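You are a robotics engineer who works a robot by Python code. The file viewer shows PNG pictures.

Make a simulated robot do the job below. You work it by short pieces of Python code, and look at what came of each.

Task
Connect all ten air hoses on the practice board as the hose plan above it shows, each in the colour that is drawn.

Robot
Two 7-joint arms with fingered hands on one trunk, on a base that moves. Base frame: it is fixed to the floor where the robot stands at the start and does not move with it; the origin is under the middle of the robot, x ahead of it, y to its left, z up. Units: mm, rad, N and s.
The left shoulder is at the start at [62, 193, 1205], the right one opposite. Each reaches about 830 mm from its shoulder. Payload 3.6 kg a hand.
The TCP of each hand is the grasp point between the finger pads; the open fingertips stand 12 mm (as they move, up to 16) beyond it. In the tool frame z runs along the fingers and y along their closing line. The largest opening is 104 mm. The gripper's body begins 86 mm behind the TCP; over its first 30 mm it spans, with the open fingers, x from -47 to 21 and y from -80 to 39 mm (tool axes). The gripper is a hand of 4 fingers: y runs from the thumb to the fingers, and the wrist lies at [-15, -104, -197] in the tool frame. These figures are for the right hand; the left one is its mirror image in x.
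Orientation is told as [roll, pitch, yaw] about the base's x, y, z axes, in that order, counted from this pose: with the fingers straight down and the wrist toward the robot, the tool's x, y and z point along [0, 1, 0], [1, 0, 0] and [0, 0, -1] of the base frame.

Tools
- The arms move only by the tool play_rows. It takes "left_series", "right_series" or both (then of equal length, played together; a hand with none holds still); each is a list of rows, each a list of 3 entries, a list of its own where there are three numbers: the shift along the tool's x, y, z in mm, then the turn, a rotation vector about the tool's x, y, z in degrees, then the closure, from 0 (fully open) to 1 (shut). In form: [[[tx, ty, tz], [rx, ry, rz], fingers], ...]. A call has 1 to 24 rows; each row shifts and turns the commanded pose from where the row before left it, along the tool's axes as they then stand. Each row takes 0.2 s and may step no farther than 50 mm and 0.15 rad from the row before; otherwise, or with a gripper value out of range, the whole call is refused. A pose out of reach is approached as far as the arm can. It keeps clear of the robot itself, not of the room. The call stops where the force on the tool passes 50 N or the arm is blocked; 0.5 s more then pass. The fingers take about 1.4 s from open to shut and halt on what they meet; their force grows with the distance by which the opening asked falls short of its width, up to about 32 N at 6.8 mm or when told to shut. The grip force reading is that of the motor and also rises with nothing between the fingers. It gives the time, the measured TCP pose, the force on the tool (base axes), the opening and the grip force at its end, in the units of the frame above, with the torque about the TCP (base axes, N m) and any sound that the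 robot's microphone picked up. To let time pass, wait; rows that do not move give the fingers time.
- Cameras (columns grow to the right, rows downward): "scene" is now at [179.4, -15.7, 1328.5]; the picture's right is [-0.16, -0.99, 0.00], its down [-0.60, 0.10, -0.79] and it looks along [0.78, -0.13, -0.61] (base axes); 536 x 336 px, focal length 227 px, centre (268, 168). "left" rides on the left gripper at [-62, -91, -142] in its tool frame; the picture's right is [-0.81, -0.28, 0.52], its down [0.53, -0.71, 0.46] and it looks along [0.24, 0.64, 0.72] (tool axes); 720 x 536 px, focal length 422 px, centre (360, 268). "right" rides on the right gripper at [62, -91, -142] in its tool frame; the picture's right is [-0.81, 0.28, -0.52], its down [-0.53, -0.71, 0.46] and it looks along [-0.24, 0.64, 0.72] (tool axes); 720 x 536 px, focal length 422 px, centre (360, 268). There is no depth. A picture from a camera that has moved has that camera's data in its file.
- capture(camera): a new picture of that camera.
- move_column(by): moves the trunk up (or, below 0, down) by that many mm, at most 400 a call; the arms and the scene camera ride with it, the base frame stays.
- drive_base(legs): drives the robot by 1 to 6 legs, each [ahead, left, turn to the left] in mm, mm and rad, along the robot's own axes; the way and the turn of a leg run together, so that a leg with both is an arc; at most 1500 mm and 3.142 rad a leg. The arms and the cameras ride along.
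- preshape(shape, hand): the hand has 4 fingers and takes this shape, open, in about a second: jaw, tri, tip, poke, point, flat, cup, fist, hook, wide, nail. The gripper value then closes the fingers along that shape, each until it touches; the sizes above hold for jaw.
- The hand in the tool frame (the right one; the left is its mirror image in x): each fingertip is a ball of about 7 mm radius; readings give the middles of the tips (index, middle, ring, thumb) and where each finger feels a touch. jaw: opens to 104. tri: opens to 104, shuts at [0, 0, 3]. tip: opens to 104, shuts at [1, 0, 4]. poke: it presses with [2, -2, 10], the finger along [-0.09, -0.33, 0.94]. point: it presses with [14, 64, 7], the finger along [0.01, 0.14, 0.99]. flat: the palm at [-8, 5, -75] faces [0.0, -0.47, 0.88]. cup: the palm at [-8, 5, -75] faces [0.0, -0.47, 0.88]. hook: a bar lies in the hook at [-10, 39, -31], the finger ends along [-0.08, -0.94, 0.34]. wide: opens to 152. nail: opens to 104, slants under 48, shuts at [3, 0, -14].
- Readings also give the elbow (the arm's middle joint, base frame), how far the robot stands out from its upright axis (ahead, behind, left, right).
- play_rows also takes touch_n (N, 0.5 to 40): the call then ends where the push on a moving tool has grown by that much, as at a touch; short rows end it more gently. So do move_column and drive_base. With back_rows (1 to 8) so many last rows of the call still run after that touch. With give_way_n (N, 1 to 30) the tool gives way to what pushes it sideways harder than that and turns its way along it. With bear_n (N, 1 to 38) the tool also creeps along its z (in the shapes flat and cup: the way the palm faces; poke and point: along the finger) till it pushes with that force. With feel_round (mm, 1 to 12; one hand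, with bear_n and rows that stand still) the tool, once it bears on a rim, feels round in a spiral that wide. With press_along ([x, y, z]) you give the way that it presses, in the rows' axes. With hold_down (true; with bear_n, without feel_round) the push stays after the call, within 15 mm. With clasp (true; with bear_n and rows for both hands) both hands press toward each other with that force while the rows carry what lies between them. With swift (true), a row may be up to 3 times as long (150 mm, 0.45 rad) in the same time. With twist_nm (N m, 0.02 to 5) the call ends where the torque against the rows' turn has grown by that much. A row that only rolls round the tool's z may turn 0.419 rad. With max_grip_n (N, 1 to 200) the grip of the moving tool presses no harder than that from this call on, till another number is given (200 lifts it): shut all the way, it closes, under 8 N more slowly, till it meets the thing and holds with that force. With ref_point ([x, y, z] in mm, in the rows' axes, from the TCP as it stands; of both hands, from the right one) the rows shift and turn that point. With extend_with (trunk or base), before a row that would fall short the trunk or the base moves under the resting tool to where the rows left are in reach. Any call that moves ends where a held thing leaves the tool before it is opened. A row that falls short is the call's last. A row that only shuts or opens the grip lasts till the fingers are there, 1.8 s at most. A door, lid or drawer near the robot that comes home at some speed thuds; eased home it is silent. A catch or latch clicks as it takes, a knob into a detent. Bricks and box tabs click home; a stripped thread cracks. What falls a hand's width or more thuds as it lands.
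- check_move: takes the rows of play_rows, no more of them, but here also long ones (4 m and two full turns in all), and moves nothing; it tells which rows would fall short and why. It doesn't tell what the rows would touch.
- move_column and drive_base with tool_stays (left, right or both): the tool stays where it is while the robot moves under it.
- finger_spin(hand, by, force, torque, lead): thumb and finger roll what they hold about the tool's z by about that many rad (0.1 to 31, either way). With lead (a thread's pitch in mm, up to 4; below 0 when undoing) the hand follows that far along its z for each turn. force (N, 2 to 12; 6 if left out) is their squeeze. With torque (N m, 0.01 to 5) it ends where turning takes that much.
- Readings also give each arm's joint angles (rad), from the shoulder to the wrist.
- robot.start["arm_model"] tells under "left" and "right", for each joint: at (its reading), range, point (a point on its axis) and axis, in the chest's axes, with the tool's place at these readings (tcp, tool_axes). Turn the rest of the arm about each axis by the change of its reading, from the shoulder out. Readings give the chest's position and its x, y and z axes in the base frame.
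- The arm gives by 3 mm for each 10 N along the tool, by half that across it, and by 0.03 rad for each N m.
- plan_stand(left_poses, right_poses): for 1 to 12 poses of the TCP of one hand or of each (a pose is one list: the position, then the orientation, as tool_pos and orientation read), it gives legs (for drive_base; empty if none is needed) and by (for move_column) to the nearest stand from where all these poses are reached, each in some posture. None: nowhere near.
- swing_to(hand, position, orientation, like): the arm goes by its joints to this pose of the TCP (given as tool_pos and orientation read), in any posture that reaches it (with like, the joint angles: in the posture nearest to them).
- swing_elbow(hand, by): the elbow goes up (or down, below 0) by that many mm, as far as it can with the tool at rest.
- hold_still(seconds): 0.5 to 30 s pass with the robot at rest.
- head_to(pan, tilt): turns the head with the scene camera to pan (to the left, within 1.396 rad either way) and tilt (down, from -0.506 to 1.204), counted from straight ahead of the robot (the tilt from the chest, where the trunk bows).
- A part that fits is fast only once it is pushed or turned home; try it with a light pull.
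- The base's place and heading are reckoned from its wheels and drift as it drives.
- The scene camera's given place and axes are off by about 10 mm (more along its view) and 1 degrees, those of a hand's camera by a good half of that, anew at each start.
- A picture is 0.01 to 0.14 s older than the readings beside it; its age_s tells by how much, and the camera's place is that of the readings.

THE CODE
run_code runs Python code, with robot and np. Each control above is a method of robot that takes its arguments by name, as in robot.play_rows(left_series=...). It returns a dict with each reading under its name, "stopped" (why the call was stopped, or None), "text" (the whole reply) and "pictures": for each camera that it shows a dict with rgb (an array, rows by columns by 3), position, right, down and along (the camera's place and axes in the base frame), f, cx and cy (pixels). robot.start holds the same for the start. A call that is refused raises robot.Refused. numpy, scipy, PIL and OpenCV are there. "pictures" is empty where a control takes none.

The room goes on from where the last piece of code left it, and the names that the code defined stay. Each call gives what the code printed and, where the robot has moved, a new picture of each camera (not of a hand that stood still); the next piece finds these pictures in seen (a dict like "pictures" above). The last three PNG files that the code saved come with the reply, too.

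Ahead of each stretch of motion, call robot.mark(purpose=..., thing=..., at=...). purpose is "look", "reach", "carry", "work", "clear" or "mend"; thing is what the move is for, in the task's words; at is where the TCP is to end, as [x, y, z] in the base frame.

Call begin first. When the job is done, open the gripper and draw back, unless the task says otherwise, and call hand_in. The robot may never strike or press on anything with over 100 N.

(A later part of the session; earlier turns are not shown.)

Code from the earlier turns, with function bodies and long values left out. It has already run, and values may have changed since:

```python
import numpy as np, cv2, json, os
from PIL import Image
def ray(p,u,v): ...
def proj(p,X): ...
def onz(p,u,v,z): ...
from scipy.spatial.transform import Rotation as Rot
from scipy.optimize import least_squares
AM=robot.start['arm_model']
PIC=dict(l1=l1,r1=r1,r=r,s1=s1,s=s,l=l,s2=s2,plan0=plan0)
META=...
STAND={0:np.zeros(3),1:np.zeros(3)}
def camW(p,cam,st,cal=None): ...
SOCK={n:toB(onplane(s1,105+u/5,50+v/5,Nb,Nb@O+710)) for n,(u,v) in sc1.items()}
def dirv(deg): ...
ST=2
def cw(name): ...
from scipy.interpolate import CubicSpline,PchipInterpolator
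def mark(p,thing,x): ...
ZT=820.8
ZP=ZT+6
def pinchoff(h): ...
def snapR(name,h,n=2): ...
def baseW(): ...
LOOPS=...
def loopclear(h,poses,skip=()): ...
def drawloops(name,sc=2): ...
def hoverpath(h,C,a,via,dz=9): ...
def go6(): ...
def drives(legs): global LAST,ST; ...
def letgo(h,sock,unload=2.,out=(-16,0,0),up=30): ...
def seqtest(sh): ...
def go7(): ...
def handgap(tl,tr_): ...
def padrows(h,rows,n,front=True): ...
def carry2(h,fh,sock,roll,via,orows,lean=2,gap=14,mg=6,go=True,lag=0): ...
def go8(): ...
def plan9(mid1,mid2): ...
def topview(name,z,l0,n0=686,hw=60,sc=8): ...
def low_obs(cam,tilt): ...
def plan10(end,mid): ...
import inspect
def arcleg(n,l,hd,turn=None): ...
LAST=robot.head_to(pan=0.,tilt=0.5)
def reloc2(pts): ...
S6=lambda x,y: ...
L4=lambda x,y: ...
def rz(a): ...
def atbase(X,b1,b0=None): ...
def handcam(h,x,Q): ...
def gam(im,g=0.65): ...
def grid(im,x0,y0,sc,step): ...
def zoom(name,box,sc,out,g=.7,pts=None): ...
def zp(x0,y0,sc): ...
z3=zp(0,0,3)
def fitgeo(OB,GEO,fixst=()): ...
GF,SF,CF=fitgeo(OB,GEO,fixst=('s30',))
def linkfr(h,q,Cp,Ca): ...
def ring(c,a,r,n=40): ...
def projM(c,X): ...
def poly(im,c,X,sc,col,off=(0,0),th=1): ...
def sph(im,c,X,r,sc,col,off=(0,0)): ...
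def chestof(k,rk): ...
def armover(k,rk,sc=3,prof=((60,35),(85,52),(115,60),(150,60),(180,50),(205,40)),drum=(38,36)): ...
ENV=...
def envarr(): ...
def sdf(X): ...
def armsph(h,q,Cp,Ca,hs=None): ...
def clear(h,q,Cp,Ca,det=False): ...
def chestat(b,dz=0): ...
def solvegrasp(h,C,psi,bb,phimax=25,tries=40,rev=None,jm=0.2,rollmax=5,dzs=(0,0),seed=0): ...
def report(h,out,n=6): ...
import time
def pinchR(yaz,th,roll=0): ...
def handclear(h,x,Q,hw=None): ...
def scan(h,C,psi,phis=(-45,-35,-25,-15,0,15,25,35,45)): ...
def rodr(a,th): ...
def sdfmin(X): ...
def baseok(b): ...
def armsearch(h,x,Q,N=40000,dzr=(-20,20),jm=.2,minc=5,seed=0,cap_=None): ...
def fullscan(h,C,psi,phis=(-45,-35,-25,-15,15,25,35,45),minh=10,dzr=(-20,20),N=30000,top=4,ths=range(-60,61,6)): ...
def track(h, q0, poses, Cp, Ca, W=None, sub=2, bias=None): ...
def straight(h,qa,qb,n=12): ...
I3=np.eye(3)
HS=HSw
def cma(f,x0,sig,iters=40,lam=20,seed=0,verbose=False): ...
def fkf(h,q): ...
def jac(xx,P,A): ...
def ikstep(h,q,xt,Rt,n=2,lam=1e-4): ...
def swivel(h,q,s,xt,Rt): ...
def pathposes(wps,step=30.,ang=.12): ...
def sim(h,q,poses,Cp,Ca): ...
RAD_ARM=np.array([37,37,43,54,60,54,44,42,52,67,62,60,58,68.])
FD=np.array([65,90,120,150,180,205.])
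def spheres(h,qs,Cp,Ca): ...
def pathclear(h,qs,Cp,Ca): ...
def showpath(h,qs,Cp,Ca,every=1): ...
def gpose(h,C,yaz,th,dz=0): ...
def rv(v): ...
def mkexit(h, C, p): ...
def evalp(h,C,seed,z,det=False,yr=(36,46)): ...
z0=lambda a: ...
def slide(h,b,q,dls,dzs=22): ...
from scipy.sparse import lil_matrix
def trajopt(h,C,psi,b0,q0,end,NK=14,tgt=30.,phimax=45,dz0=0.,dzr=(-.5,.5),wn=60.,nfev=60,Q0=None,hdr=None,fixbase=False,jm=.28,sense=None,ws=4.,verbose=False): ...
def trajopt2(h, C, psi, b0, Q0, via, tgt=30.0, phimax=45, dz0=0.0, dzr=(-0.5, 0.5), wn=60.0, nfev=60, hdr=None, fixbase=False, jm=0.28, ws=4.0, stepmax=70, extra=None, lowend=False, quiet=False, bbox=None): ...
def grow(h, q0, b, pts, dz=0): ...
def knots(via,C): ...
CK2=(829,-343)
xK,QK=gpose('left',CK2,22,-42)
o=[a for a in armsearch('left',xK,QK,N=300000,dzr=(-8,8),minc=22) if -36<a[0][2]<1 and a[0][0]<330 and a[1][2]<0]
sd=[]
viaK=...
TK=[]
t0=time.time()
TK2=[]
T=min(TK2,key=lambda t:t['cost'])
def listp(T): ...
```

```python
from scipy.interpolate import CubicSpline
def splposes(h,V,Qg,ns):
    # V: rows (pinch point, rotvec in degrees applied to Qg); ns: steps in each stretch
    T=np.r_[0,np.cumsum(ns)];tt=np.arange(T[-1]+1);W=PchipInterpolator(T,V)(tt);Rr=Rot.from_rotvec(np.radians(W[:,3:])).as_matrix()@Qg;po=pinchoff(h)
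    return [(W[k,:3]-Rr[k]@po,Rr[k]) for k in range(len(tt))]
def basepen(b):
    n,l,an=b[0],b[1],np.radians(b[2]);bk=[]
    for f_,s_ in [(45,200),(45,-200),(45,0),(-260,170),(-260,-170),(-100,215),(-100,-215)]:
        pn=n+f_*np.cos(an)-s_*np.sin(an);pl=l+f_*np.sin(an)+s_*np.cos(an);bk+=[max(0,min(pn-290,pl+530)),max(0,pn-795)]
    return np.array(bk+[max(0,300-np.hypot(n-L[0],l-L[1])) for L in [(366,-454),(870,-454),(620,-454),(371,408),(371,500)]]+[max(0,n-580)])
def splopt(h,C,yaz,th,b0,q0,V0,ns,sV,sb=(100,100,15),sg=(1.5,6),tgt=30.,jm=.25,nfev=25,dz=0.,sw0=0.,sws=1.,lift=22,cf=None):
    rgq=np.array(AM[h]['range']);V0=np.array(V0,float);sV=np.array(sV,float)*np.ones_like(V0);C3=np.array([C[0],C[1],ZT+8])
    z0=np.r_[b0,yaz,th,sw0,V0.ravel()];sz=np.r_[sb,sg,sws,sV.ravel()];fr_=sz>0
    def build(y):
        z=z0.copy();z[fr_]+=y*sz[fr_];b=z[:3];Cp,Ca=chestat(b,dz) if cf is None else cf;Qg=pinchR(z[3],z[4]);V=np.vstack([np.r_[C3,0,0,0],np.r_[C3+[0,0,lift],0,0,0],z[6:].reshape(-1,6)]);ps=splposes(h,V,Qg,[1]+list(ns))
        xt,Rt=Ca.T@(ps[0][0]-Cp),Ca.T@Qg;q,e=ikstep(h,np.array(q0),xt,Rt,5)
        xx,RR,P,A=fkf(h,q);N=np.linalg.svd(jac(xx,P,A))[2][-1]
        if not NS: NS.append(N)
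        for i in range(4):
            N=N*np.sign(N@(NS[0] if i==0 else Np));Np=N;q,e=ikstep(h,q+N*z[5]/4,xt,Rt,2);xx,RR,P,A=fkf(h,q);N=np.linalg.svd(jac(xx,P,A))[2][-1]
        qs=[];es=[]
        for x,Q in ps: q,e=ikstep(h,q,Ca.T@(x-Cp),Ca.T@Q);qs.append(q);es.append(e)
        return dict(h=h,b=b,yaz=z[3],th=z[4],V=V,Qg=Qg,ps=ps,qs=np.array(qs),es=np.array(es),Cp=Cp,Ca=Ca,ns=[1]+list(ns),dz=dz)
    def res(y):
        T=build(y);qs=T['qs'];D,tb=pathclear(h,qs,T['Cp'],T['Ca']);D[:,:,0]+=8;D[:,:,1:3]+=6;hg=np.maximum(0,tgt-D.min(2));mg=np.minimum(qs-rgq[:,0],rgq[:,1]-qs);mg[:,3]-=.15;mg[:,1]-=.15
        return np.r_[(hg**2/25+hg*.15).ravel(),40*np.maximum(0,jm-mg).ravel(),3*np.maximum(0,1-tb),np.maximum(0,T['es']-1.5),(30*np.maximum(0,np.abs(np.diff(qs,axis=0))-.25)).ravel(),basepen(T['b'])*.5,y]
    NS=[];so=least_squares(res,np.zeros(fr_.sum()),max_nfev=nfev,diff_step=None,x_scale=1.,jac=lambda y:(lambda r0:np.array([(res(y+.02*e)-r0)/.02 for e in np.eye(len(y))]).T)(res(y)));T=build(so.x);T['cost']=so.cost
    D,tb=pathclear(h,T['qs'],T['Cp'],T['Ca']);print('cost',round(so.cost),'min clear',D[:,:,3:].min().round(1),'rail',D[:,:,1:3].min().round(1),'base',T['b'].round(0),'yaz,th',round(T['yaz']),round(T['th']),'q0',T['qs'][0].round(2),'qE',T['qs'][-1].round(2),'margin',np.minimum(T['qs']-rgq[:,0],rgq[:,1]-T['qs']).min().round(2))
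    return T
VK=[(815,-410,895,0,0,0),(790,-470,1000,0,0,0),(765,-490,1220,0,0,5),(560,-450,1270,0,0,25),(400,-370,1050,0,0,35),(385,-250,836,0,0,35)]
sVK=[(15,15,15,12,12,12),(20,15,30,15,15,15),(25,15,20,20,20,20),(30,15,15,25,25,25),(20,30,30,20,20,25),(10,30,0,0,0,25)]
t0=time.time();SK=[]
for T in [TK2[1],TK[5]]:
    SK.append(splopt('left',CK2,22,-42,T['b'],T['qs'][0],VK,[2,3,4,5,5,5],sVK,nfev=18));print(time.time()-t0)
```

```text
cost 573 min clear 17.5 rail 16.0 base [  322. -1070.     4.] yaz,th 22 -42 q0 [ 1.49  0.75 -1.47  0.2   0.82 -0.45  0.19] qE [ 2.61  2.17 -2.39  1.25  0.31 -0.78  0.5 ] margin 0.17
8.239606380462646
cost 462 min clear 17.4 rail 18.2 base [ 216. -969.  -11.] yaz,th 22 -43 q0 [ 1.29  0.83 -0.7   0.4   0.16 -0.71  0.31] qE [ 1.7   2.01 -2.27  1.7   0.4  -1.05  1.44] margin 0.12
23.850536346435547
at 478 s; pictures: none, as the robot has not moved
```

```python
for T in SK:
    print(T['V'].round(0));showpath('left',T['qs'],T['Cp'],T['Ca'],2)
```

```text
[[ 829. -343.  829.    0.    0.    0.]
 [ 829. -343.  851.    0.    0.    0.]
 [ 816. -408.  894.   -9.   -2.   -4.]
 [ 792. -469. 1002.   -3.    2.    2.]
 [ 763. -492. 1218.    5.   -4.   -1.]
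 [ 560. -448. 1268.    8.  -11.    8.]
 [ 388. -377. 1058.  -12.   -9.   46.]
 [ 377. -255.  836.    0.    0.   31.]]
0 tcp [ 821. -334.  817.] elb [ 579. -671. 1086.] q [ 1.49  0.75 -1.47  0.2   0.82 -0.45  0.19] tmcp/footR 16 drum2/board 19 ipip/wall 21 tb -0.4
2 tcp [ 822. -359.  863.] elb [ 514. -604. 1136.] q [ 1.59  1.08 -1.54  0.86  0.72 -0.68  0.42] ipip/wall 22 link6/board 24 drum2/board 25 tb 45.9
4 tcp [ 806. -423.  914.] elb [ 468. -578. 1168.] q [ 1.67  1.28 -1.51  1.33  0.7  -0.97  0.5 ] tip_j/board 24 tmid/board 33 ipip/wall 38 tb 98.5
6 tcp [ 788. -459.  992.] elb [ 462. -575. 1187.] q [ 1.81  1.31 -1.47  1.57  0.66 -1.35  0.5 ] back1/frame 30 palm/frame 41 cam/handle 46 tb 173.8
8 tcp [ 777. -474. 1114.] elb [ 448. -570. 1210.] q [ 2.    1.36 -1.37  1.73  0.66 -1.57  0.35] back1/frame 36 ikn/frame 45 ipip/frame 55 tb 295.1
10 tcp [ 761. -480. 1210.] elb [ 443. -570. 1227.] q [ 2.16  1.37 -1.28  1.78  0.66 -1.69  0.2 ] back1/frame 57 ikn/frame 59 ipip/frame 61 tb 386.1
12 tcp [ 699. -470. 1240.] elb [ 392. -562. 1223.] q [ 2.21  1.53 -1.22  1.95  0.69 -1.74  0.18] rpip/board 25 itip/board 33 idip/board 33 tb 412.5
14 tcp [ 600. -448. 1258.] elb [ 314. -567. 1206.] q [ 2.29  1.78 -1.15  2.1   0.75 -1.76  0.12] ipip/board 55 idip/board 65 mpip/board 66 tb 427.3
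16 tcp [ 514. -426. 1244.] elb [ 257. -584. 1185.] q [ 2.33  1.98 -1.12  2.15  0.78 -1.79  0.09] itip/bench 99 ipip/bench 99 idip/bench 99 tb 415.3
18 tcp [ 426. -403. 1152.] elb [ 203. -616. 1160.] q [ 2.34  2.2  -1.29  2.11  0.78 -1.81  0.29] idip/loopK 61 itip/loopK 64 ipip/loopK 71 tb 332.2
20 tcp [ 379. -373. 1046.] elb [ 181. -636. 1138.] q [ 2.37  2.31 -1.56  1.96  0.71 -1.65  0.41] back1/loopK 27 ikn/loopK 35 ipip/loopK 40 tb 232.4
22 tcp [ 372. -331.  959.] elb [ 188. -635. 1125.] q [ 2.4   2.3  -1.84  1.76  0.59 -1.38  0.44] back1/loopK 24 palm/loopK 32 ikn/loopK 39 tb 144.3
24 tcp [ 368. -278.  871.] elb [ 215. -621. 1111.] q [ 2.49  2.22 -2.17  1.46  0.44 -1.02  0.46] back1/loopK 22 palm2/loopK 27 flange/loopK 29 tb 55.3
25 tcp [ 368. -248.  827.] elb [ 238. -613. 1097.] q [ 2.61  2.17 -2.39  1.25  0.31 -0.78  0.5 ] flange/loopK 29 palm2/loopK 29 palm/loopK 30 tb 9.1
[[ 829. -343.  829.    0.    0.    0.]
 [ 829. -343.  851.    0.    0.    0.]
 [ 815. -403.  890.    1.    3.    7.]
 [ 799. -468. 1004.    4.   -1.    3.]
 [ 746. -495. 1210.    6.  -13.  -11.]
 [ 578. -438. 1262.   -5.  -13.   12.]
 [ 396. -365. 1059.   -5.  -17.   63.]
 [ 373. -277.  836.    0.    0.   35.]]
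0 tcp [ 826. -332.  820.] elb [ 533. -611. 1075.] q [ 1.29  0.83 -0.7   0.4   0.16 -0.71  0.31] ipip/wall 17 tmcp/footR 18 drum2/board 23 tb 1.7
2 tcp [ 819. -356.  861.] elb [ 508. -582. 1079.] q [ 1.2   0.95 -0.67  0.78  0.19 -1.04  0.36] ipip/wall 22 back1/wall 25 ikn/wall 27 tb 42.4
4 tcp [ 805. -418.  913.] elb [ 491. -563. 1086.] q [ 1.15  1.03 -0.66  1.18  0.19 -1.43  0.45] tip_j/board 30 palm2/frame 32 back1/wall 36 tb 94.0
6 tcp [ 795. -456.  996.] elb [ 474. -540. 1112.] q [ 1.15  1.15 -0.61  1.53  0.22 -1.63  0.44] back1/frame 23 palm/frame 36 cam/handle 38 tb 174.7
8 tcp [ 777. -475. 1112.] elb [ 443. -510. 1161.] q [ 1.18  1.34 -0.5   1.84  0.36 -1.68  0.39] ikn/frame 48 back1/frame 48 ipip/frame 51 tb 284.3
10 tcp [ 747. -483. 1202.] elb [ 407. -493. 1206.] q [ 1.23  1.52 -0.38  2.    0.55 -1.66  0.34] ttip/board 61 rpip/board 63 itip/board 63 tb 370.1
12 tcp [ 690. -470. 1232.] elb [ 356. -486. 1255.] q [ 1.26  1.75 -0.36  2.05  0.8  -1.68  0.44] rpip/board 27 itip/board 36 mpip/board 38 tb 402.7
14 tcp [ 612. -442. 1250.] elb [ 294. -490. 1286.] q [ 1.41  1.96 -0.46  2.05  1.03 -1.73  0.53] ipip/board 41 idip/board 52 mpip/board 54 tb 424.2
16 tcp [ 533. -416. 1237.] elb [ 240. -501. 1295.] q [ 1.53  2.14 -0.63  2.11  1.09 -1.82  0.68] itip/bench 99 idip/bench 99 ikn/bench 99 tb 414.1
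18 tcp [ 441. -391. 1150.] elb [ 190. -516. 1286.] q [ 1.64  2.3  -1.02  2.2   1.04 -1.88  1.08] itip/loopK 52 idip/loopK 54 ipip/loopK 66 tb 328.5
20 tcp [ 387. -362. 1047.] elb [ 172. -519. 1269.] q [ 1.7   2.35 -1.44  2.16  0.91 -1.76  1.36] back1/loopK 21 ikn/loopK 37 palm/loopK 44 tb 227.2
22 tcp [ 373. -328.  961.] elb [ 187. -509. 1254.] q [ 1.7   2.28 -1.75  2.04  0.74 -1.53  1.41] palm/loopK 26 back1/loopK 28 palm2/loopK 31 tb 140.9
24 tcp [ 364. -290.  873.] elb [ 228. -492. 1234.] q [ 1.7   2.12 -2.07  1.83  0.54 -1.23  1.42] palm2/loopK 23 back1/loopK 26 palm/loopK 28 tb 53.0
25 tcp [ 363. -270.  827.] elb [ 257. -484. 1220.] q [ 1.7   2.01 -2.27  1.7   0.4  -1.05  1.44] palm2/loopK 27 flange/loopK 30 palm/loopK 30 tb 9.0
at 478 s; pictures: none, as the robot has not moved
```

```python
src=inspect.getsource(splopt).replace("np.maximum(0,T['es']-1.5)","np.maximum(0,T['es']-1.)*np.r_[8,np.ones(len(qs)-1)]").replace("mg[:,3]-=.15;","mg[:,3]-=.28;")
exec(src)
ENV['loopK']=((468,-326,975),(686,-297,1085));EN,ELO,EHI=envarr()
VK=[(815,-408,892,0,0,0),(792,-468,1000,0,0,0),(760,-490,1215,0,-5,0),(600,-455,1255,0,-8,15),(450,-435,1050,0,-5,30),(390,-425,836,0,0,35)]
sVK=[(15,15,15,12,12,12),(20,15,30,15,15,15),(25,15,20,20,20,20),(20,10,15,25,25,25),(20,15,30,20,20,25),(8,12,0,0,0,25)]
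t0=time.time();SK=[]
for b,q in [((340,-1040,-8),TK2[1]['qs'][0]),((290,-1010,-22),[0.2,1.4,-0.6,0.8,0.7,-0.5,0.9]),((230,-950,-15),[1.29,.9,-.8,.6,.2,-.7,.35])]:
    SK.append(splopt('left',CK2,22,-42,np.array(b,float),q,VK,[2,3,4,4,5,5],sVK,nfev=25,sb=(60,60,10)));print(time.time()-t0)
T=min(SK,key=lambda t:t['cost']);print(T['V'].round(0));showpath('left',T['qs'],T['Cp'],T['Ca'],1)
```

```text
cost 153 min clear 17.7 rail 18.9 base [  392. -1098.    -1.] yaz,th 24 -41 q0 [ 1.24  1.19 -1.31  0.76  0.59 -0.55  0.52] qE [ 1.85  2.08 -2.3   1.73  0.59 -1.28  1.48] margin 0.23
25.479313850402832
cost 169 min clear 17.6 rail 18.7 base [  336. -1067.    -7.] yaz,th 23 -42 q0 [ 1.18  1.19 -1.21  0.73  0.57 -0.59  0.53] qE [ 1.72  2.06 -2.28  1.82  0.63 -1.31  1.62] margin 0.22
49.24512219429016
cost 190 min clear 17.5 rail 18.5 base [  300. -1040.    -9.] yaz,th 22 -42 q0 [ 1.14  1.13 -1.04  0.7   0.49 -0.66  0.49] qE [ 1.55  1.96 -2.18  1.88  0.73 -1.34  1.75] margin 0.22
77.26172161102295
[[ 829. -343.  829.    0.    0.    0.]
 [ 829. -343.  851.    0.    0.    0.]
 [ 814. -390.  888.   -7.   -6.    7.]
 [ 810. -461. 1004.   -6.  -11.    6.]
 [ 751. -494. 1185.    8.   13.  -15.]
 [ 593. -456. 1242.    7.   22.    8.]
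 [ 484. -417. 1056.    0.   17.   42.]
 [ 391. -427.  836.    0.    0.   64.]]
0 tcp [ 825. -332.  820.] elb [ 567. -629. 1113.] q [ 1.24  1.19 -1.31  0.76  0.59 -0.55  0.52] ipip/wall 17 tmcp/footR 18 back1/wall 23 tb 1.8
1 tcp [ 825. -332.  842.] elb [ 557. -621. 1127.] q [ 1.27  1.25 -1.3   0.85  0.6  -0.6   0.5 ] ipip/wall 17 back1/wall 23 ikn/wall 23 tb 23.8
2 tcp [ 819. -351.  858.] elb [ 537. -611. 1145.] q [ 1.27  1.34 -1.28  1.03  0.63 -0.7   0.58] ipip/wall 25 tip_j/footR 29 link6/board 29 tb 41.0
3 tcp [ 811. -381.  877.] elb [ 514. -602. 1167.] q [ 1.26  1.45 -1.26  1.25  0.64 -0.82  0.73] tip_j/board 27 tmid/board 31 ipip/wall 35 tb 59.7
4 tcp [ 809. -407.  909.] elb [ 493. -597. 1187.] q [ 1.27  1.54 -1.24  1.45  0.61 -0.91  0.82] tip_j/board 28 tmid/board 34 ipip/wall 37 tb 89.8
5 tcp [ 808. -433.  950.] elb [ 475. -595. 1206.] q [ 1.31  1.62 -1.2   1.63  0.62 -1.02  0.84] ipip/wall 39 tip_j/board 42 back1/wall 46 tb 129.5
6 tcp [ 807. -451.  993.] elb [ 462. -595. 1218.] q [ 1.36  1.68 -1.14  1.74  0.66 -1.12  0.8 ] cam/handle 37 back1/frame 38 ipip/wall 41 tb 171.9
7 tcp [ 800. -463. 1041.] elb [ 450. -595. 1229.] q [ 1.41  1.72 -1.06  1.83  0.71 -1.22  0.64] back1/frame 28 cam/handle 40 palm/frame 43 tb 220.5
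8 tcp [ 787. -472. 1095.] elb [ 437. -597. 1238.] q [ 1.45  1.76 -0.96  1.9   0.78 -1.32  0.37] back1/frame 29 ikn/frame 38 ipip/frame 48 tb 276.7
9 tcp [ 769. -478. 1144.] elb [ 427. -599. 1246.] q [ 1.48  1.8  -0.85  1.96  0.85 -1.42  0.1 ] back1/frame 46 ikn/frame 46 ipip/frame 48 tb 321.1
10 tcp [ 748. -481. 1178.] elb [ 417. -600. 1252.] q [ 1.5   1.83 -0.77  1.98  0.91 -1.5  -0.08] ttip/board 59 ipip/frame 63 itip/board 64 tb 349.8
11 tcp [ 716. -477. 1199.] elb [ 404. -604. 1259.] q [ 1.52  1.87 -0.72  1.99  0.96 -1.59 -0.13] itip/board 46 idip/board 54 rpip/board 55 tb 369.0
12 tcp [ 670. -467. 1218.] elb [ 382. -610. 1270.] q [ 1.53  1.95 -0.7   2.    0.98 -1.67 -0.15] rpip/board 27 idip/board 33 itip/board 35 tb 385.8
13 tcp [ 623. -455. 1232.] elb [ 360. -619. 1280.] q [ 1.54  2.03 -0.7   2.    0.99 -1.73 -0.13] rpip/board 26 ipip/board 31 mpip/board 32 tb 397.9
14 tcp [ 585. -445. 1237.] elb [ 342. -628. 1287.] q [ 1.55  2.1  -0.74  1.99  0.98 -1.77 -0.1 ] rkn/board 57 back2/board 57 ipip/board 57 tb 402.8
15 tcp [ 557. -436. 1224.] elb [ 330. -633. 1288.] q [ 1.57  2.15 -0.82  1.99  0.96 -1.77 -0.02] back2/board 75 back1/board 76 ikn/board 80 tb 390.4
16 tcp [ 534. -427. 1190.] elb [ 321. -636. 1284.] q [ 1.59  2.18 -0.96  1.99  0.92 -1.76  0.12] back1/board 88 ipip/comp 92 back2/board 96 tb 357.7
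17 tcp [ 512. -419. 1144.] elb [ 316. -637. 1277.] q [ 1.61  2.19 -1.13  1.98  0.88 -1.73  0.28] idip/loopK 81 ipip/loopK 82 itip/loopK 90 tb 312.9
18 tcp [ 492. -413. 1094.] elb [ 315. -636. 1269.] q [ 1.63  2.19 -1.3   1.96  0.84 -1.69  0.45] ipip/loopK 46 idip/loopK 50 mpip/loopK 54 tb 264.2
19 tcp [ 472. -412. 1049.] elb [ 314. -634. 1262.] q [ 1.65  2.18 -1.46  1.94  0.8  -1.65  0.61] rpip/loopK 33 ipip/loopK 37 mpip/loopK 38 tb 220.0
20 tcp [ 452. -413. 1008.] elb [ 313. -634. 1255.] q [ 1.67  2.18 -1.61  1.92  0.77 -1.6   0.76] rpip/loopK 31 ipip/loopK 34 mpip/loopK 36 tb 180.4
21 tcp [ 433. -414.  965.] elb [ 313. -632. 1246.] q [ 1.7   2.17 -1.76  1.89  0.73 -1.54  0.93] rpip/loopK 32 ipip/loopK 32 mpip/loopK 35 tb 139.7
22 tcp [ 414. -416.  920.] elb [ 315. -630. 1235.] q [ 1.73  2.15 -1.92  1.85  0.69 -1.46  1.1 ] rpip/loopK 45 rkn/loopK 45 mpip/loopK 46 tb 97.8
23 tcp [ 396. -420.  874.] elb [ 319. -627. 1221.] q [ 1.78  2.12 -2.1   1.8   0.64 -1.38  1.28] back2/loopK 62 rkn/loopK 68 back1/loopK 71 tb 54.7
24 tcp [ 379. -425.  827.] elb [ 326. -623. 1205.] q [ 1.85  2.08 -2.3   1.73  0.59 -1.28  1.48] cam/bench 67 palm2/bench 81 camarm/bench 90 tb 9.1
at 478 s; pictures: none, as the robot has not moved
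```

```python
def relV(h,x,Q,Qg): return np.r_[x+Q@pinchoff(h),np.degrees(Rot.from_matrix(Q@Qg.T).as_rotvec())]
def fwdopt(h,b0,q0,C,yaz,th,Vin,nin,sin_,Vout=(),nout=(),sout=(),sb=(0,0,0),sg=(0,0),tgt=30.,jm=.25,nfev=20,dz=0.,cf=None,hov=22,quiet=False):
    rgq=np.array(AM[h]['range']);C3=np.array([C[0],C[1],ZT+8]);Vin=np.array(Vin,float).reshape(-1,6);Vout=np.array(Vout,float).reshape(-1,6)
    z0=np.r_[b0,yaz,th,Vin.ravel(),Vout.ravel()];sz=np.r_[sb,sg,np.ravel(sin_),np.ravel(sout)].astype(float);fr_=sz>0;ni=len(Vin)
    def build(y):
        z=z0.copy();z[fr_]+=y*sz[fr_];b=z[:3];Cp,Ca=chestat(b,dz) if cf is None else cf;Qg=pinchR(z[3],z[4]);VV=z[5:].reshape(-1,6);x,Q,P,A=fkf(h,np.array(q0))
        g0=np.r_[C3,0,0,0];g1=np.r_[C3+[0,0,hov],0,0,0];Vi=np.vstack([relV(h,Cp+Ca@x,Ca@Q,Qg),VV[:ni],g1,g0]);ps=splposes(h,Vi,Qg,list(nin)+[1]);kg=len(ps)-1;Vo=np.vstack([g0,g1,VV[ni:]])
        if len(Vout): ps=ps+splposes(h,Vo,Qg,[1]+list(nout))[1:]
        qs=[];es=[];q=np.array(q0,float)
        for x,Q in ps: q,e=ikstep(h,q,Ca.T@(x-Cp),Ca.T@Q);qs.append(q);es.append(e)
        return dict(h=h,b=b,yaz=z[3],th=z[4],Vi=Vi,Vo=Vo,Qg=Qg,ps=ps,qs=np.array(qs),es=np.array(es),Cp=Cp,Ca=Ca,nin=list(nin),nout=list(nout),dz=dz,kg=kg)
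    def res(y):
        T=build(y);qs=T['qs'];D,tb=pathclear(h,qs,T['Cp'],T['Ca']);D[:,:,0]+=8;D[:,:,1:3]+=6;hg=np.maximum(0,tgt-D.min(2));mg=np.minimum(qs-rgq[:,0],rgq[:,1]-qs);mg[:,3]-=.28*(qs[:,3]<1);mg[:,1]-=.15
        return np.r_[(hg**2/25+hg*.15).ravel(),40*np.maximum(0,jm-mg[1:]).ravel(),3*np.maximum(0,1-tb),2*np.maximum(0,T['es']-1.),(30*np.maximum(0,np.abs(np.diff(qs,axis=0))-.3)).ravel(),basepen(T['b'])*.5,y]
    y=np.zeros(fr_.sum())
    if nfev: y=least_squares(res,y,max_nfev=nfev,jac=lambda y:(lambda r0:np.array([(res(y+.02*e)-r0)/.02 for e in np.eye(len(y))]).T)(res(y))).x
    T=build(y);T['cost']=(res(y)**2).sum()/2;D,tb=pathclear(h,T['qs'],T['Cp'],T['Ca'])
    if not quiet: print('cost',round(T['cost']),'min clear',D[:,:,3:].min().round(1),'rail',D[:,:,1:3].min().round(1),'base',T['b'].round(0),'yaz,th',round(T['yaz']),round(T['th']),'qg',T['qs'][T['kg']].round(2),'qE',T['qs'][-1].round(2),'margin',np.minimum(T['qs']-rgq[:,0],rgq[:,1]-T['qs']).min().round(2))
    return T
bK=np.array([345,-1072,-7.]);qL=np.array(LAST['left_joint angles']);Cp,Ca=chestat(bK);x,Q,P,A=linkfr('left',qL,Cp,Ca);v0=relV('left',x,Q,pinchR(23,-42));print(v0.round(0),P[5].round(0),P[3].round(0))
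Vin=[np.r_[720,-740,960,v0[3:]*.6],np.r_[730,-550,935,v0[3:]*.2],(805,-440,900,-4,-4,4),(815,-385,880,-5,-5,5)]
sin_=[(30,40,30,15,15,15),(25,20,20,12,12,12),(12,12,12,8,8,8),(8,10,8,6,6,6)]
Vout=[(814,-392,888,-6,-6,6),(805,-463,1004,-5,-8,5),(762,-492,1260,8,5,-12),(600,-458,1285,7,15,8),(480,-420,1056,0,15,40),(391,-427,836,0,0,60)]
t0=time.time();FK2=fwdopt('left',bK,qL,CK2,23,-42,Vin,[5,5,3,2,2],sin_,Vout,[2,3,5,4,5,5],sVK,sb=(20,25,3),sg=(1.5,4),nfev=16);print(time.time()-t0)
print(FK2['Vi'].round(0));print(FK2['Vo'].round(0));showpath('left',FK2['qs'],FK2['Cp'],FK2['Ca'])
```

```text
[ 807. -919.  946.  -48.  -43.  -74.] [ 658. -776.  990.] [ 515. -591. 1160.]
cost 511 min clear 17.6 rail 18.7 base [  348. -1068.    -7.] yaz,th 23 -42 qg [ 1.15  1.25 -1.24  0.81  0.56 -0.6   0.61] qE [ 1.83  2.14 -2.32  1.84  0.57 -1.34  1.55] margin 0.19
43.5242919921875
[[ 810. -913.  946.  -48.  -43.  -74.]
 [ 774. -720.  922.  -25.  -29.  -46.]
 [ 764. -543.  922.   -9.  -18.  -15.]
 [ 806. -443.  899.   -4.  -15.   -3.]
 [ 817. -387.  879.   -3.  -11.    4.]
 [ 829. -343.  851.    0.    0.    0.]
 [ 829. -343.  829.    0.    0.    0.]]
[[ 829. -343.  829.    0.    0.    0.]
 [ 829. -343.  851.    0.    0.    0.]
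 [ 817. -388.  889.   -6.   -9.    7.]
 [ 810. -456. 1006.   -0.  -13.    6.]
 [ 747. -487. 1239.   20.   16.  -14.]
 [ 596. -455. 1274.   18.   26.    7.]
 [ 495. -413. 1057.    5.   18.   40.]
 [ 392. -428.  836.    0.    0.   61.]]
0 tcp [ 821. -919.  937.] elb [ 517. -587. 1160.] q [ 1.28  1.46 -1.64  2.17 -1.52 -0.59  2.6 ] rpip/door 41 mpip/door 51 idip/door 52 tb 366.4
1 tcp [ 812. -877.  929.] elb [ 494. -579. 1181.] q [ 1.26  1.56 -1.65  2.22 -1.38 -0.59  2.46] rpip/door 51 idip/door 58 mpip/door 58 tb 338.0
2 tcp [ 802. -835.  922.] elb [ 474. -575. 1199.] q [ 1.25  1.64 -1.67  2.26 -1.24 -0.6   2.34] rpip/door 59 idip/door 64 mpip/door 65 tb 311.1
3 tcp [ 794. -795.  916.] elb [ 457. -573. 1215.] q [ 1.23  1.72 -1.67  2.28 -1.1  -0.62  2.22] rpip/door 66 idip/door 68 ipip/door 69 tb 279.1
4 tcp [ 788. -755.  912.] elb [ 444. -573. 1228.] q [ 1.22  1.78 -1.67  2.29 -0.96 -0.64  2.12] rkn/handle 48 rpip/handle 49 back2/handle 51 tb 245.3
5 tcp [ 783. -716.  911.] elb [ 434. -574. 1240.] q [ 1.21  1.83 -1.64  2.29 -0.8  -0.65  2.01] rpip/handle 28 rkn/handle 29 back2/handle 41 tb 214.0
6 tcp [ 779. -678.  911.] elb [ 428. -575. 1250.] q [ 1.18  1.86 -1.6   2.28 -0.64 -0.68  1.9 ] rpip/handle 28 rkn/handle 29 mpip/handle 35 tb 185.3
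7 tcp [ 775. -641.  911.] elb [ 426. -576. 1257.] q [ 1.16  1.88 -1.55  2.25 -0.46 -0.72  1.8 ] ikn/handle 37 ipip/handle 41 rkn/handle 41 tb 159.1
8 tcp [ 771. -605.  911.] elb [ 427. -577. 1261.] q [ 1.13  1.89 -1.5   2.22 -0.3  -0.76  1.7 ] back1/handle 43 ikn/handle 48 ipip/frame 59 tb 135.5
9 tcp [ 768. -569.  911.] elb [ 430. -577. 1262.] q [ 1.1   1.89 -1.45  2.16 -0.16 -0.8   1.63] ipip/frame 54 back1/handle 59 idip/frame 61 tb 114.7
10 tcp [ 767. -534.  911.] elb [ 434. -577. 1261.] q [ 1.09  1.88 -1.42  2.09 -0.04 -0.82  1.57] ipip/frame 53 idip/frame 61 mpip/frame 64 tb 97.6
11 tcp [ 775. -499.  907.] elb [ 444. -575. 1251.] q [ 1.07  1.83 -1.37  1.98  0.06 -0.83  1.5 ] ipip/frame 47 idip/frame 58 ikn/frame 58 tb 82.4
12 tcp [ 792. -465.  898.] elb [ 462. -574. 1231.] q [ 1.07  1.75 -1.32  1.81  0.15 -0.83  1.41] back1/frame 47 tip_j/board 52 ikn/frame 53 tb 70.5
13 tcp [ 806. -433.  889.] elb [ 478. -575. 1210.] q [ 1.07  1.66 -1.28  1.65  0.23 -0.82  1.32] tip_j/board 31 tmid/board 39 ttip/board 44 tb 61.4
14 tcp [ 811. -403.  879.] elb [ 491. -577. 1193.] q [ 1.08  1.59 -1.26  1.49  0.33 -0.8   1.21] tip_j/board 23 tmid/board 27 tip_j/footR 33 tb 53.6
15 tcp [ 815. -376.  869.] elb [ 506. -582. 1175.] q [ 1.09  1.51 -1.24  1.31  0.41 -0.77  1.07] tip_j/footR 24 tip_j/board 28 palm2/board 28 tb 44.8
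16 tcp [ 821. -348.  857.] elb [ 527. -591. 1152.] q [ 1.13  1.41 -1.22  1.09  0.51 -0.7   0.79] ipip/wall 23 link6/board 25 flange/board 27 tb 36.3
17 tcp [ 825. -332.  842.] elb [ 548. -603. 1132.] q [ 1.17  1.31 -1.23  0.89  0.58 -0.64  0.59] ipip/wall 17 back1/wall 23 ikn/wall 24 tb 23.8
18 tcp [ 825. -332.  820.] elb [ 557. -611. 1117.] q [ 1.15  1.25 -1.24  0.81  0.56 -0.6   0.61] ipip/wall 17 tmcp/footR 18 back1/wall 23 tb 1.8
19 tcp [ 825. -332.  842.] elb [ 548. -603. 1132.] q [ 1.17  1.31 -1.23  0.89  0.58 -0.64  0.59] ipip/wall 17 back1/wall 23 ikn/wall 24 tb 23.8
20 tcp [ 820. -350.  859.] elb [ 530. -592. 1152.] q [ 1.15  1.4  -1.21  1.07  0.59 -0.73  0.72] ipip/wall 24 link6/board 28 tip_j/footR 29 tb 40.1
21 tcp [ 813. -379.  879.] elb [ 509. -582. 1176.] q [ 1.13  1.51 -1.19  1.29  0.57 -0.83  0.92] tip_j/board 29 tmid/board 32 palm2/board 33 tb 58.0
22 tcp [ 811. -404.  911.] elb [ 492. -577. 1198.] q [ 1.14  1.6  -1.18  1.49  0.53 -0.93  1.01] tip_j/board 28 tmid/board 34 ipip/wall 37 tb 88.1
23 tcp [ 810. -429.  953.] elb [ 477. -575. 1217.] q [ 1.17  1.67 -1.14  1.67  0.5  -1.06  1.04] ipip/wall 39 tip_j/board 40 ikn/wall 47 tb 127.4
24 tcp [ 808. -445.  997.] elb [ 465. -575. 1231.] q [ 1.21  1.73 -1.09  1.79  0.51 -1.17  1.  ] back1/frame 37 cam/handle 37 ipip/wall 42 tb 169.3
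25 tcp [ 802. -454. 1046.] elb [ 454. -575. 1243.] q [ 1.25  1.77 -1.01  1.87  0.54 -1.27  0.85] back1/frame 29 cam/handle 39 palm/frame 45 tb 218.4
26 tcp [ 792. -462. 1104.] elb [ 444. -576. 1254.] q [ 1.28  1.81 -0.89  1.94  0.6  -1.37  0.6 ] back1/frame 27 ikn/frame 40 back2/frame 49 tb 277.7
27 tcp [ 779. -467. 1161.] elb [ 436. -577. 1263.] q [ 1.29  1.84 -0.76  1.98  0.66 -1.46  0.31] back1/frame 37 ikn/frame 41 back2/frame 47 tb 337.6
28 tcp [ 763. -471. 1207.] elb [ 429. -579. 1272.] q [ 1.29  1.87 -0.63  2.    0.73 -1.54  0.06] ikn/frame 52 ttip/board 52 back1/frame 52 tb 379.7
29 tcp [ 745. -473. 1235.] elb [ 422. -581. 1280.] q [ 1.29  1.9  -0.55  2.01  0.79 -1.59 -0.09] ttip/board 53 itip/board 56 tip_j/board 61 tb 402.3
30 tcp [ 714. -469. 1249.] elb [ 406. -586. 1292.] q [ 1.3   1.96 -0.54  2.03  0.84 -1.65 -0.13] itip/board 39 idip/board 47 ttip/board 55 tb 413.6
31 tcp [ 670. -462. 1260.] elb [ 382. -593. 1305.] q [ 1.33  2.05 -0.57  2.06  0.88 -1.71 -0.13] idip/board 29 itip/board 31 rpip/board 31 tb 423.2
32 tcp [ 625. -452. 1268.] elb [ 357. -602. 1316.] q [ 1.37  2.14 -0.62  2.08  0.9  -1.76 -0.1 ] rpip/board 26 ipip/board 30 mpip/board 32 tb 430.0
33 tcp [ 588. -443. 1271.] elb [ 340. -610. 1321.] q [ 1.4   2.21 -0.68  2.08  0.9  -1.8  -0.07] rkn/board 53 rpip/board 54 ipip/board 54 tb 433.1
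34 tcp [ 563. -434. 1255.] elb [ 329. -613. 1319.] q [ 1.43  2.24 -0.77  2.08  0.88 -1.82  0.02] back2/board 69 rkn/board 73 back1/board 75 tb 418.6
35 tcp [ 541. -424. 1215.] elb [ 323. -612. 1309.] q [ 1.47  2.24 -0.93  2.09  0.84 -1.82  0.16] back1/board 82 back2/board 84 ikn/board 92 tb 380.0
36 tcp [ 522. -415. 1160.] elb [ 320. -608. 1297.] q [ 1.52  2.24 -1.11  2.07  0.81 -1.8   0.34] idip/loopK 90 back1/comp 92 ipip/loopK 92 tb 327.5
37 tcp [ 503. -409. 1102.] elb [ 320. -604. 1283.] q [ 1.56  2.22 -1.31  2.04  0.79 -1.76  0.53] ipip/loopK 48 idip/loopK 50 mpip/loopK 58 tb 271.4
38 tcp [ 483. -407. 1051.] elb [ 319. -602. 1272.] q [ 1.59  2.21 -1.48  2.02  0.76 -1.71  0.7 ] rpip/loopK 33 ipip/loopK 36 mpip/loopK 38 tb 222.1
39 tcp [ 463. -408. 1007.] elb [ 316. -601. 1263.] q [ 1.63  2.21 -1.63  2.    0.74 -1.65  0.86] rpip/loopK 30 ipip/loopK 33 mpip/loopK 35 tb 179.7
40 tcp [ 442. -410.  962.] elb [ 314. -600. 1253.] q [ 1.66  2.2  -1.79  1.97  0.71 -1.59  1.02] rpip/loopK 30 ipip/loopK 31 mpip/loopK 34 tb 137.3
41 tcp [ 422. -413.  917.] elb [ 313. -598. 1241.] q [ 1.71  2.19 -1.95  1.93  0.68 -1.51  1.19] rpip/loopK 38 rkn/loopK 42 mpip/loopK 43 tb 94.9
42 tcp [ 401. -418.  872.] elb [ 314. -597. 1227.] q [ 1.76  2.17 -2.13  1.89  0.63 -1.42  1.36] back2/loopK 61 rkn/loopK 66 back1/loopK 74 tb 52.6
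43 tcp [ 381. -426.  827.] elb [ 316. -595. 1211.] q [ 1.83  2.14 -2.32  1.84  0.57 -1.34  1.55] cam/bench 70 palm2/bench 80 camarm/bench 91 tb 9.0
at 478 s; pictures: none, as the robot has not moved
```

```python
bK=np.array([345,-1068,-7.]);g=arcleg(*bK);print(np.round(g,2))
mark('reach','black air hose behind the board',[825,-332,820])
drives([g]);LAST=robot.head_to(pan=0.95,tilt=0.45)
snapR('w1','scene',4);snapR('w2','left',3)
def wire(name,sc=3,g=.75,cam=None,out='a.png',arms=(),box=None):
    c=cw(name) if cam is None else cam;im=cv2.resize(gam(c['rgb'],g),None,fx=sc,fy=sc,interpolation=cv2.INTER_CUBIC);G=GF
    def seg(a,b,col=(255,0,255)):
        X=np.linspace(a,b,30);uv,z=projM(c,X);X=X[z>25]
        if len(X)>1: poly(im,c,X,sc,col)
    def bx(lo,hi):
        for i in range(3):
            for s in(0,1):
                for t in(0,1):
                    a=np.array(lo,float);j,k=[m for m in range(3) if m!=i];a[j]=(lo,hi)[s][j];a[k]=(lo,hi)[t][k];b=a.copy();b[i]=hi[i];seg(a,b)
    bx((G['nf0'],G['lf'],ZT),(G['nf1'],G['lf']+20,ZT+20));bx((G['nf0'],374,ZT),(G['nf1'],394,ZT+20))
    for n_ in(G['n0'],G['n1']):
        seg((n_,G['lf'],ZT+20),(n_,G['lf'],G['zt']));seg((n_,394,ZT+20),(n_,394,G['zt']))
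    y=(255,255,0);seg((G['nb'],G['lb'],ZT),(G['nw'],G['lb'],ZT),y);seg((G['nb'],G['lb'],ZT),(G['nb'],459,ZT),y);seg((G['nw'],G['lb'],ZT),(G['nw'],900,ZT),y);seg((G['nb'],459,ZT),(G['nw'],459,ZT),y)
    for l_ in(G['lfr0'],G['lfr1']): seg((G['nfr'],l_,500),(G['nfr'],l_,1600),(0,255,255))
    seg((831,G['lh'],1050),(831,G['lh'],1235),(0,255,255));poly(im,c,ring(np.array([G['nlock'],G['llock'],G['zlock']]),np.array([1.,0,0]),17),sc,(0,255,255))
    for h in arms:
        R,Cp,Ca=chestof(name,name);X,r=spheres(h,[np.array(R[h+'_joint angles'])],Cp,Ca)
        for p,rr in zip(X[0],r): sph(im,c,p,rr,sc,(255,60,60))
    if box: im=im[box[1]*sc:box[3]*sc,box[0]*sc:box[2]*sc]
    Image.fromarray(im).save(out)
wire('w1',arms=['left']);wire('w2',2,out='b.png')
```

```text
[38.11 92.34 -0.93]
drive None [  343.7 -1068.9    -7.8]
at 482 s; pictures: scene, right, left, a.png, b.png
```

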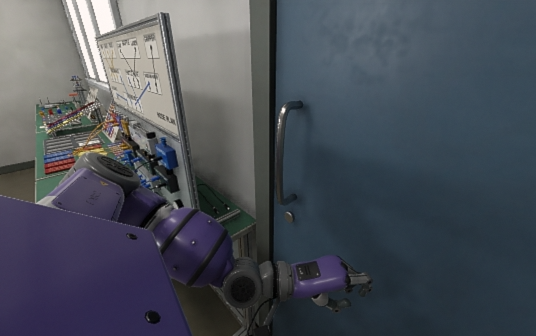

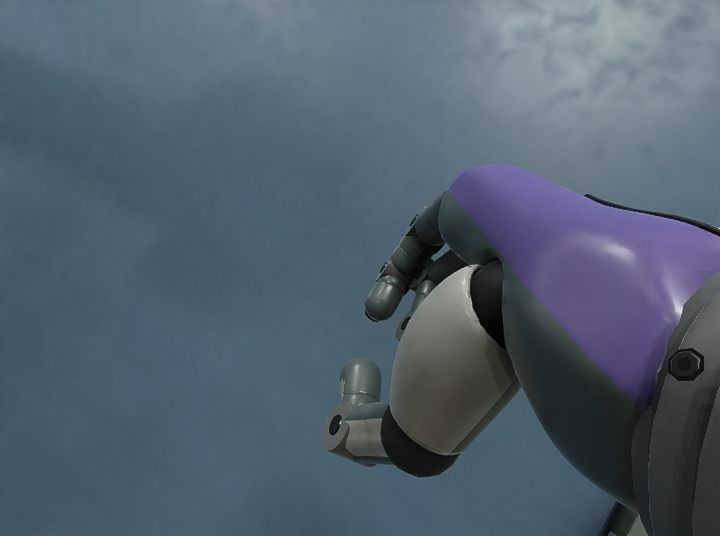

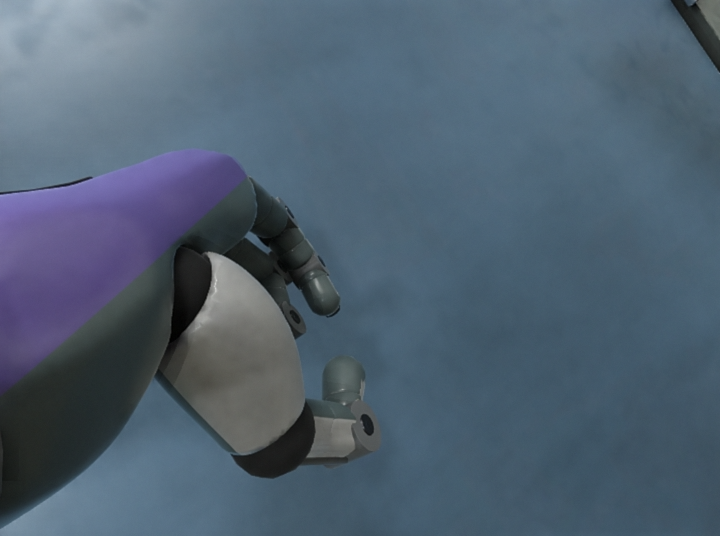

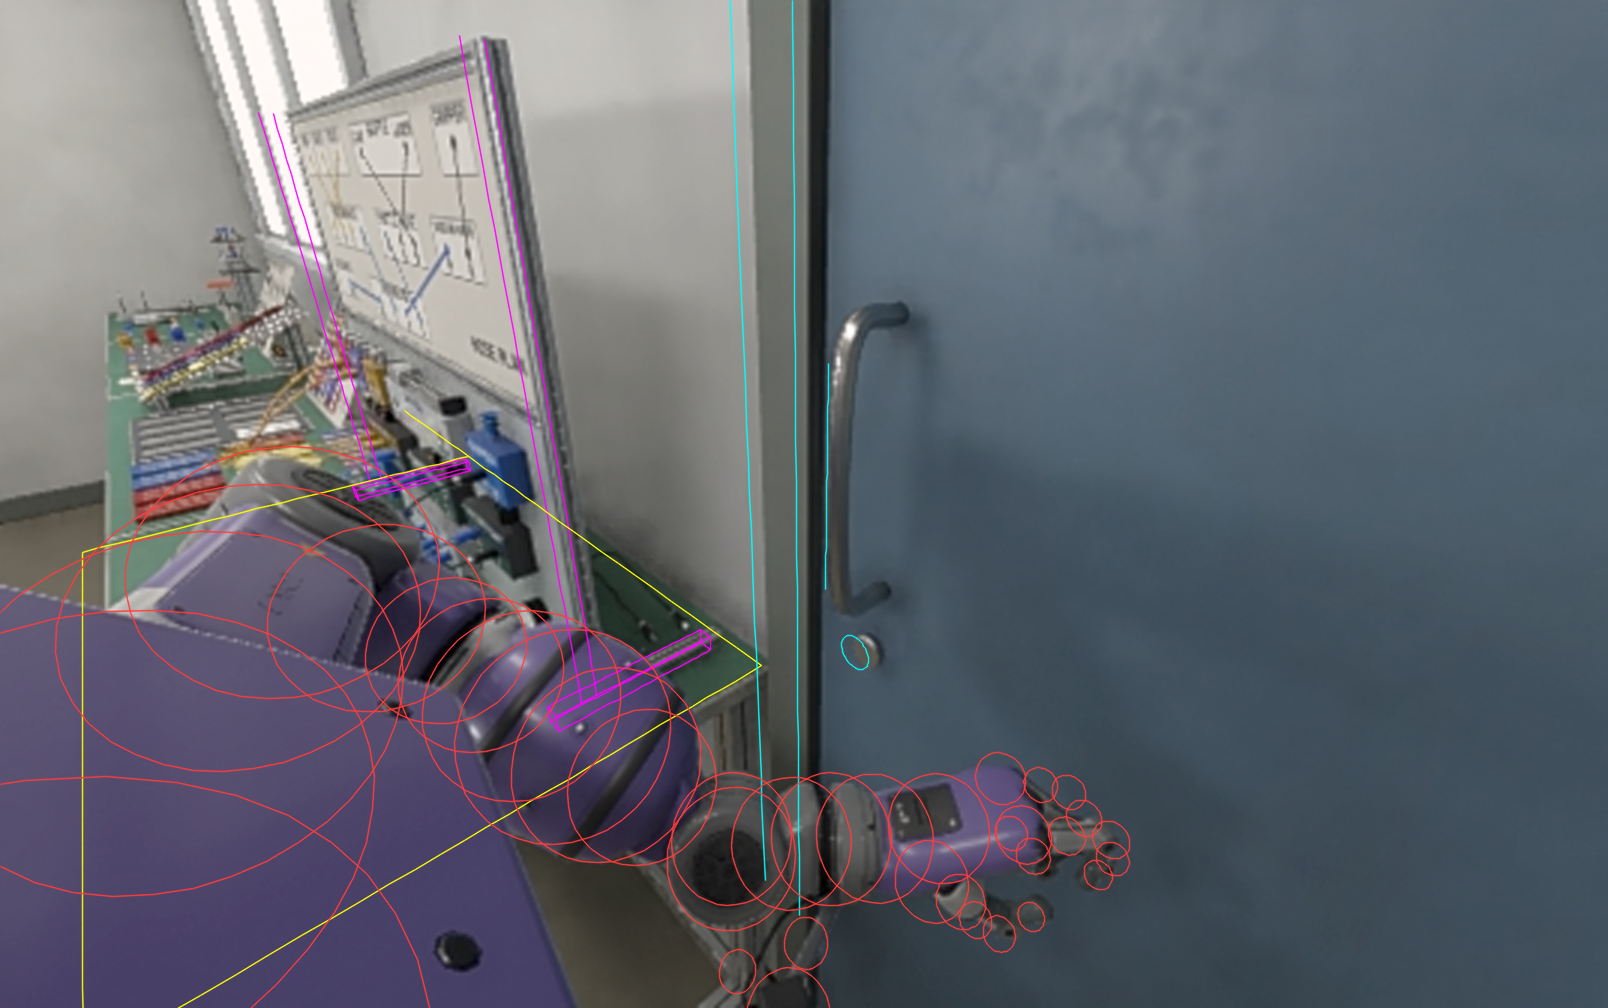

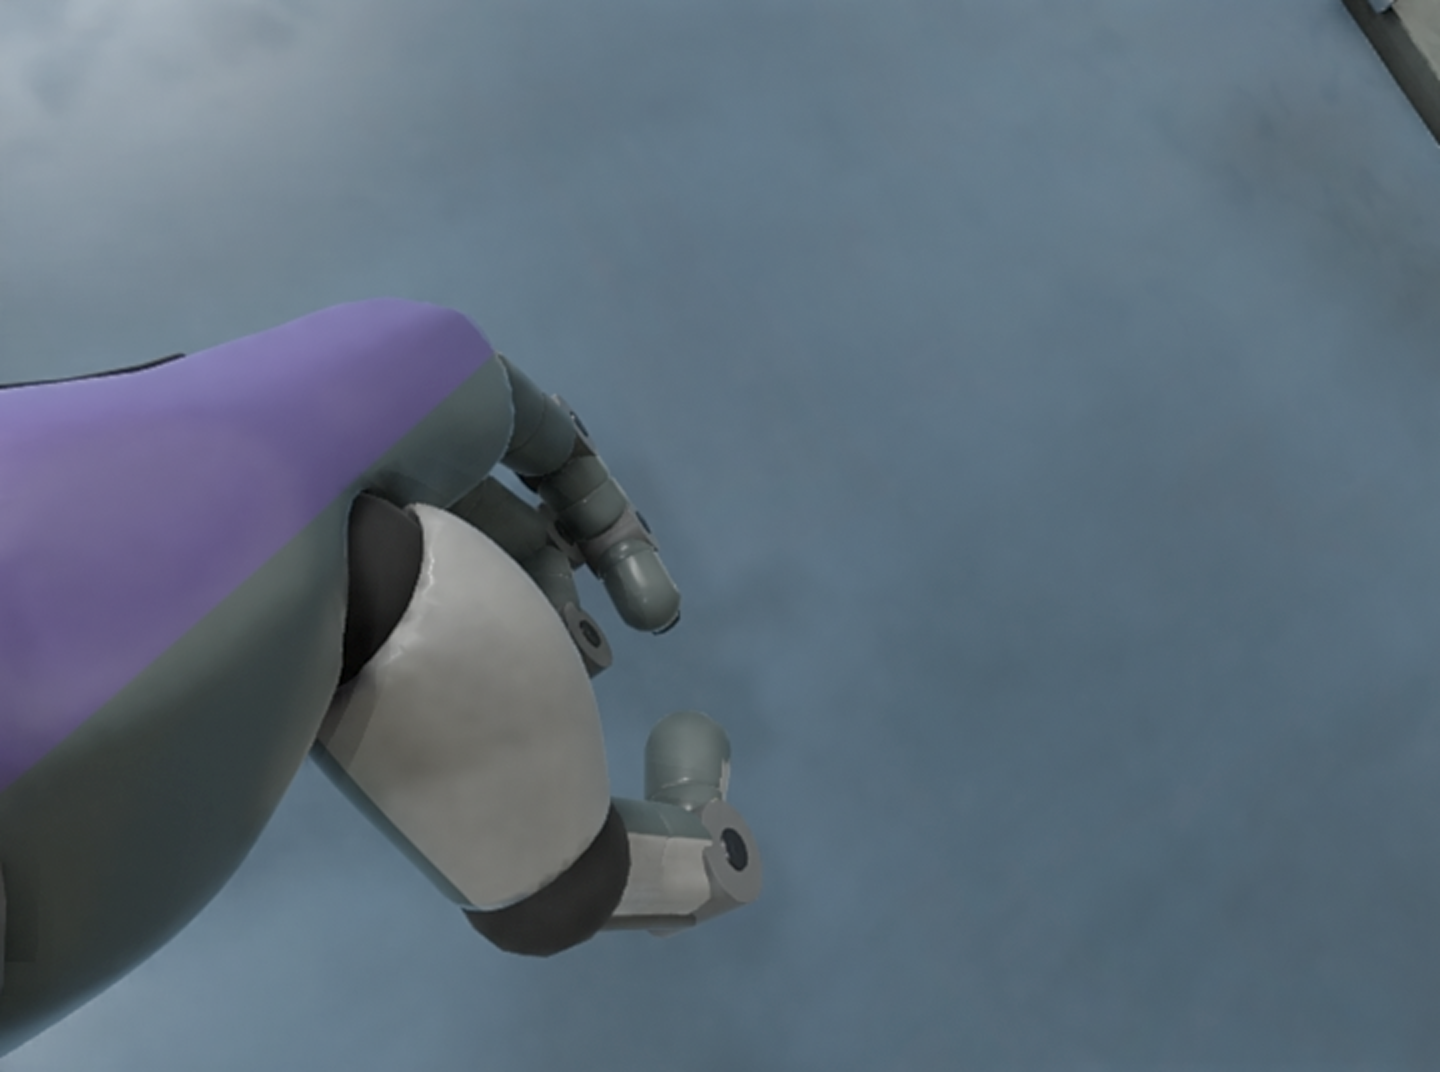

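```python
def reloc3(OB,sig=(30,30,30),rot=3.,tr=1.5):
    ks=sorted({o[0] for o in OB});x0=STAND[ST]*[1,1,1e3]
    def cams(x):
        C={}
        for i,k in enumerate(ks):
            c=camW(PIC[k],META[k][0],x[:3]*[1,1,1e-3] if META[k][1]==ST else STAND[META[k][1]]);d=x[3+6*i:9+6*i];Rr=Rot.from_rotvec(d[:3]*1e-3).as_matrix()
            for a in('right','down','along'):c[a]=Rr@c[a]
            c['position']=c['position']+d[3:];C[k]=c
        return C
    def res(x,det=False):
        C=cams(x);r=[]
        for k,uv,X in OB:
            c=C[k]
            if isinstance(X,str): e=proj(c,SOCK[X])-uv
            else:
                P=np.array([np.nan if a is None else (eval(a,{},GF) if isinstance(a,str) else a) for a in X],float)
                if np.isnan(P).any():
                    i=int(np.isnan(P).argmax());P[i]=0;o,d=ray(c,*uv);nn=np.cross(P-o,np.eye(3)[i]);nn/=np.linalg.norm(nn);e=np.array([c['f']*(d@nn)/(d@c['along'])/np.hypot(nn@c['right'],nn@c['down']),0])
                else: e=proj(c,P)-uv
            r+=list(e/(.7 if META[k][0]=='scene' else 1.5))
        if det: return np.linalg.norm(np.reshape(r,(-1,2)),axis=1)
        return np.r_[r,(x[3:].reshape(-1,6)/[rot,rot,rot,tr,tr,tr]).ravel(),(x[:3]-x0)/sig]
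    so=least_squares(res,np.r_[x0,np.zeros(6*len(ks))],loss='soft_l1');b0=baseW();STAND[ST]=so.x[:3]*[1,1,1e-3]
    print('base',b0,'->',baseW(),'resid',res(so.x,True).round(1),'cam',so.x[3:].round(1));return cams(so.x)
OW1=[('w1',z3(483,40),('n0','lf','zt')),('w1',z3(506,43),('n1','lf','zt')),('w1',z3(289,114),('n0','lL','zt')),('w1',z3(903,313),('ndoor','lh','zh1')),('w1',z3(884,591),('ndoor','lh','zh0')),('w1',z3(863,651),('nlock','llock','zlock')),
('w1',z3(719,641),('nf1','lf',ZT+20)),('w1',z3(748,10),('nfr','lfr0',None)),('w1',z3(769,660),('nfr','lfr0',None)),('w1',z3(810,10),('nfr','lfr1',None)),('w1',z3(808,760),('nfr','lfr1',None)),('w1',z3(106,545),('nb',None,ZT)),('w1',z3(107,320),('nb',None,ZT)),('w1',z3(592,528),('nw',None,ZT)),('w1',z3(763,662),('nw',None,ZT))]
CC=reloc3(OW1);wire('w1',4,box=(60,0,330,260))
print('K2 noses',[onz(CC['w1'],*z3(*q),ZP).round(0) for q in [(648,637),(686,626)]])
```

```text
base [  343.8 -1068.8    -7.8] -> [  341.5 -1072.7    -6.8] resid [0.6 0.5 2.7 1.5 0.3 1.4 2.8 0.3 0.9 0.4 0.1 0.5 0.3 2.1 1.5] cam [ 0.5 -3.2  0.3 -0.   0.   0.2]
K2 noses [array([ 827., -354.,  827.]), array([ 876., -367.,  827.])]
at 482 s; pictures: a.png
```

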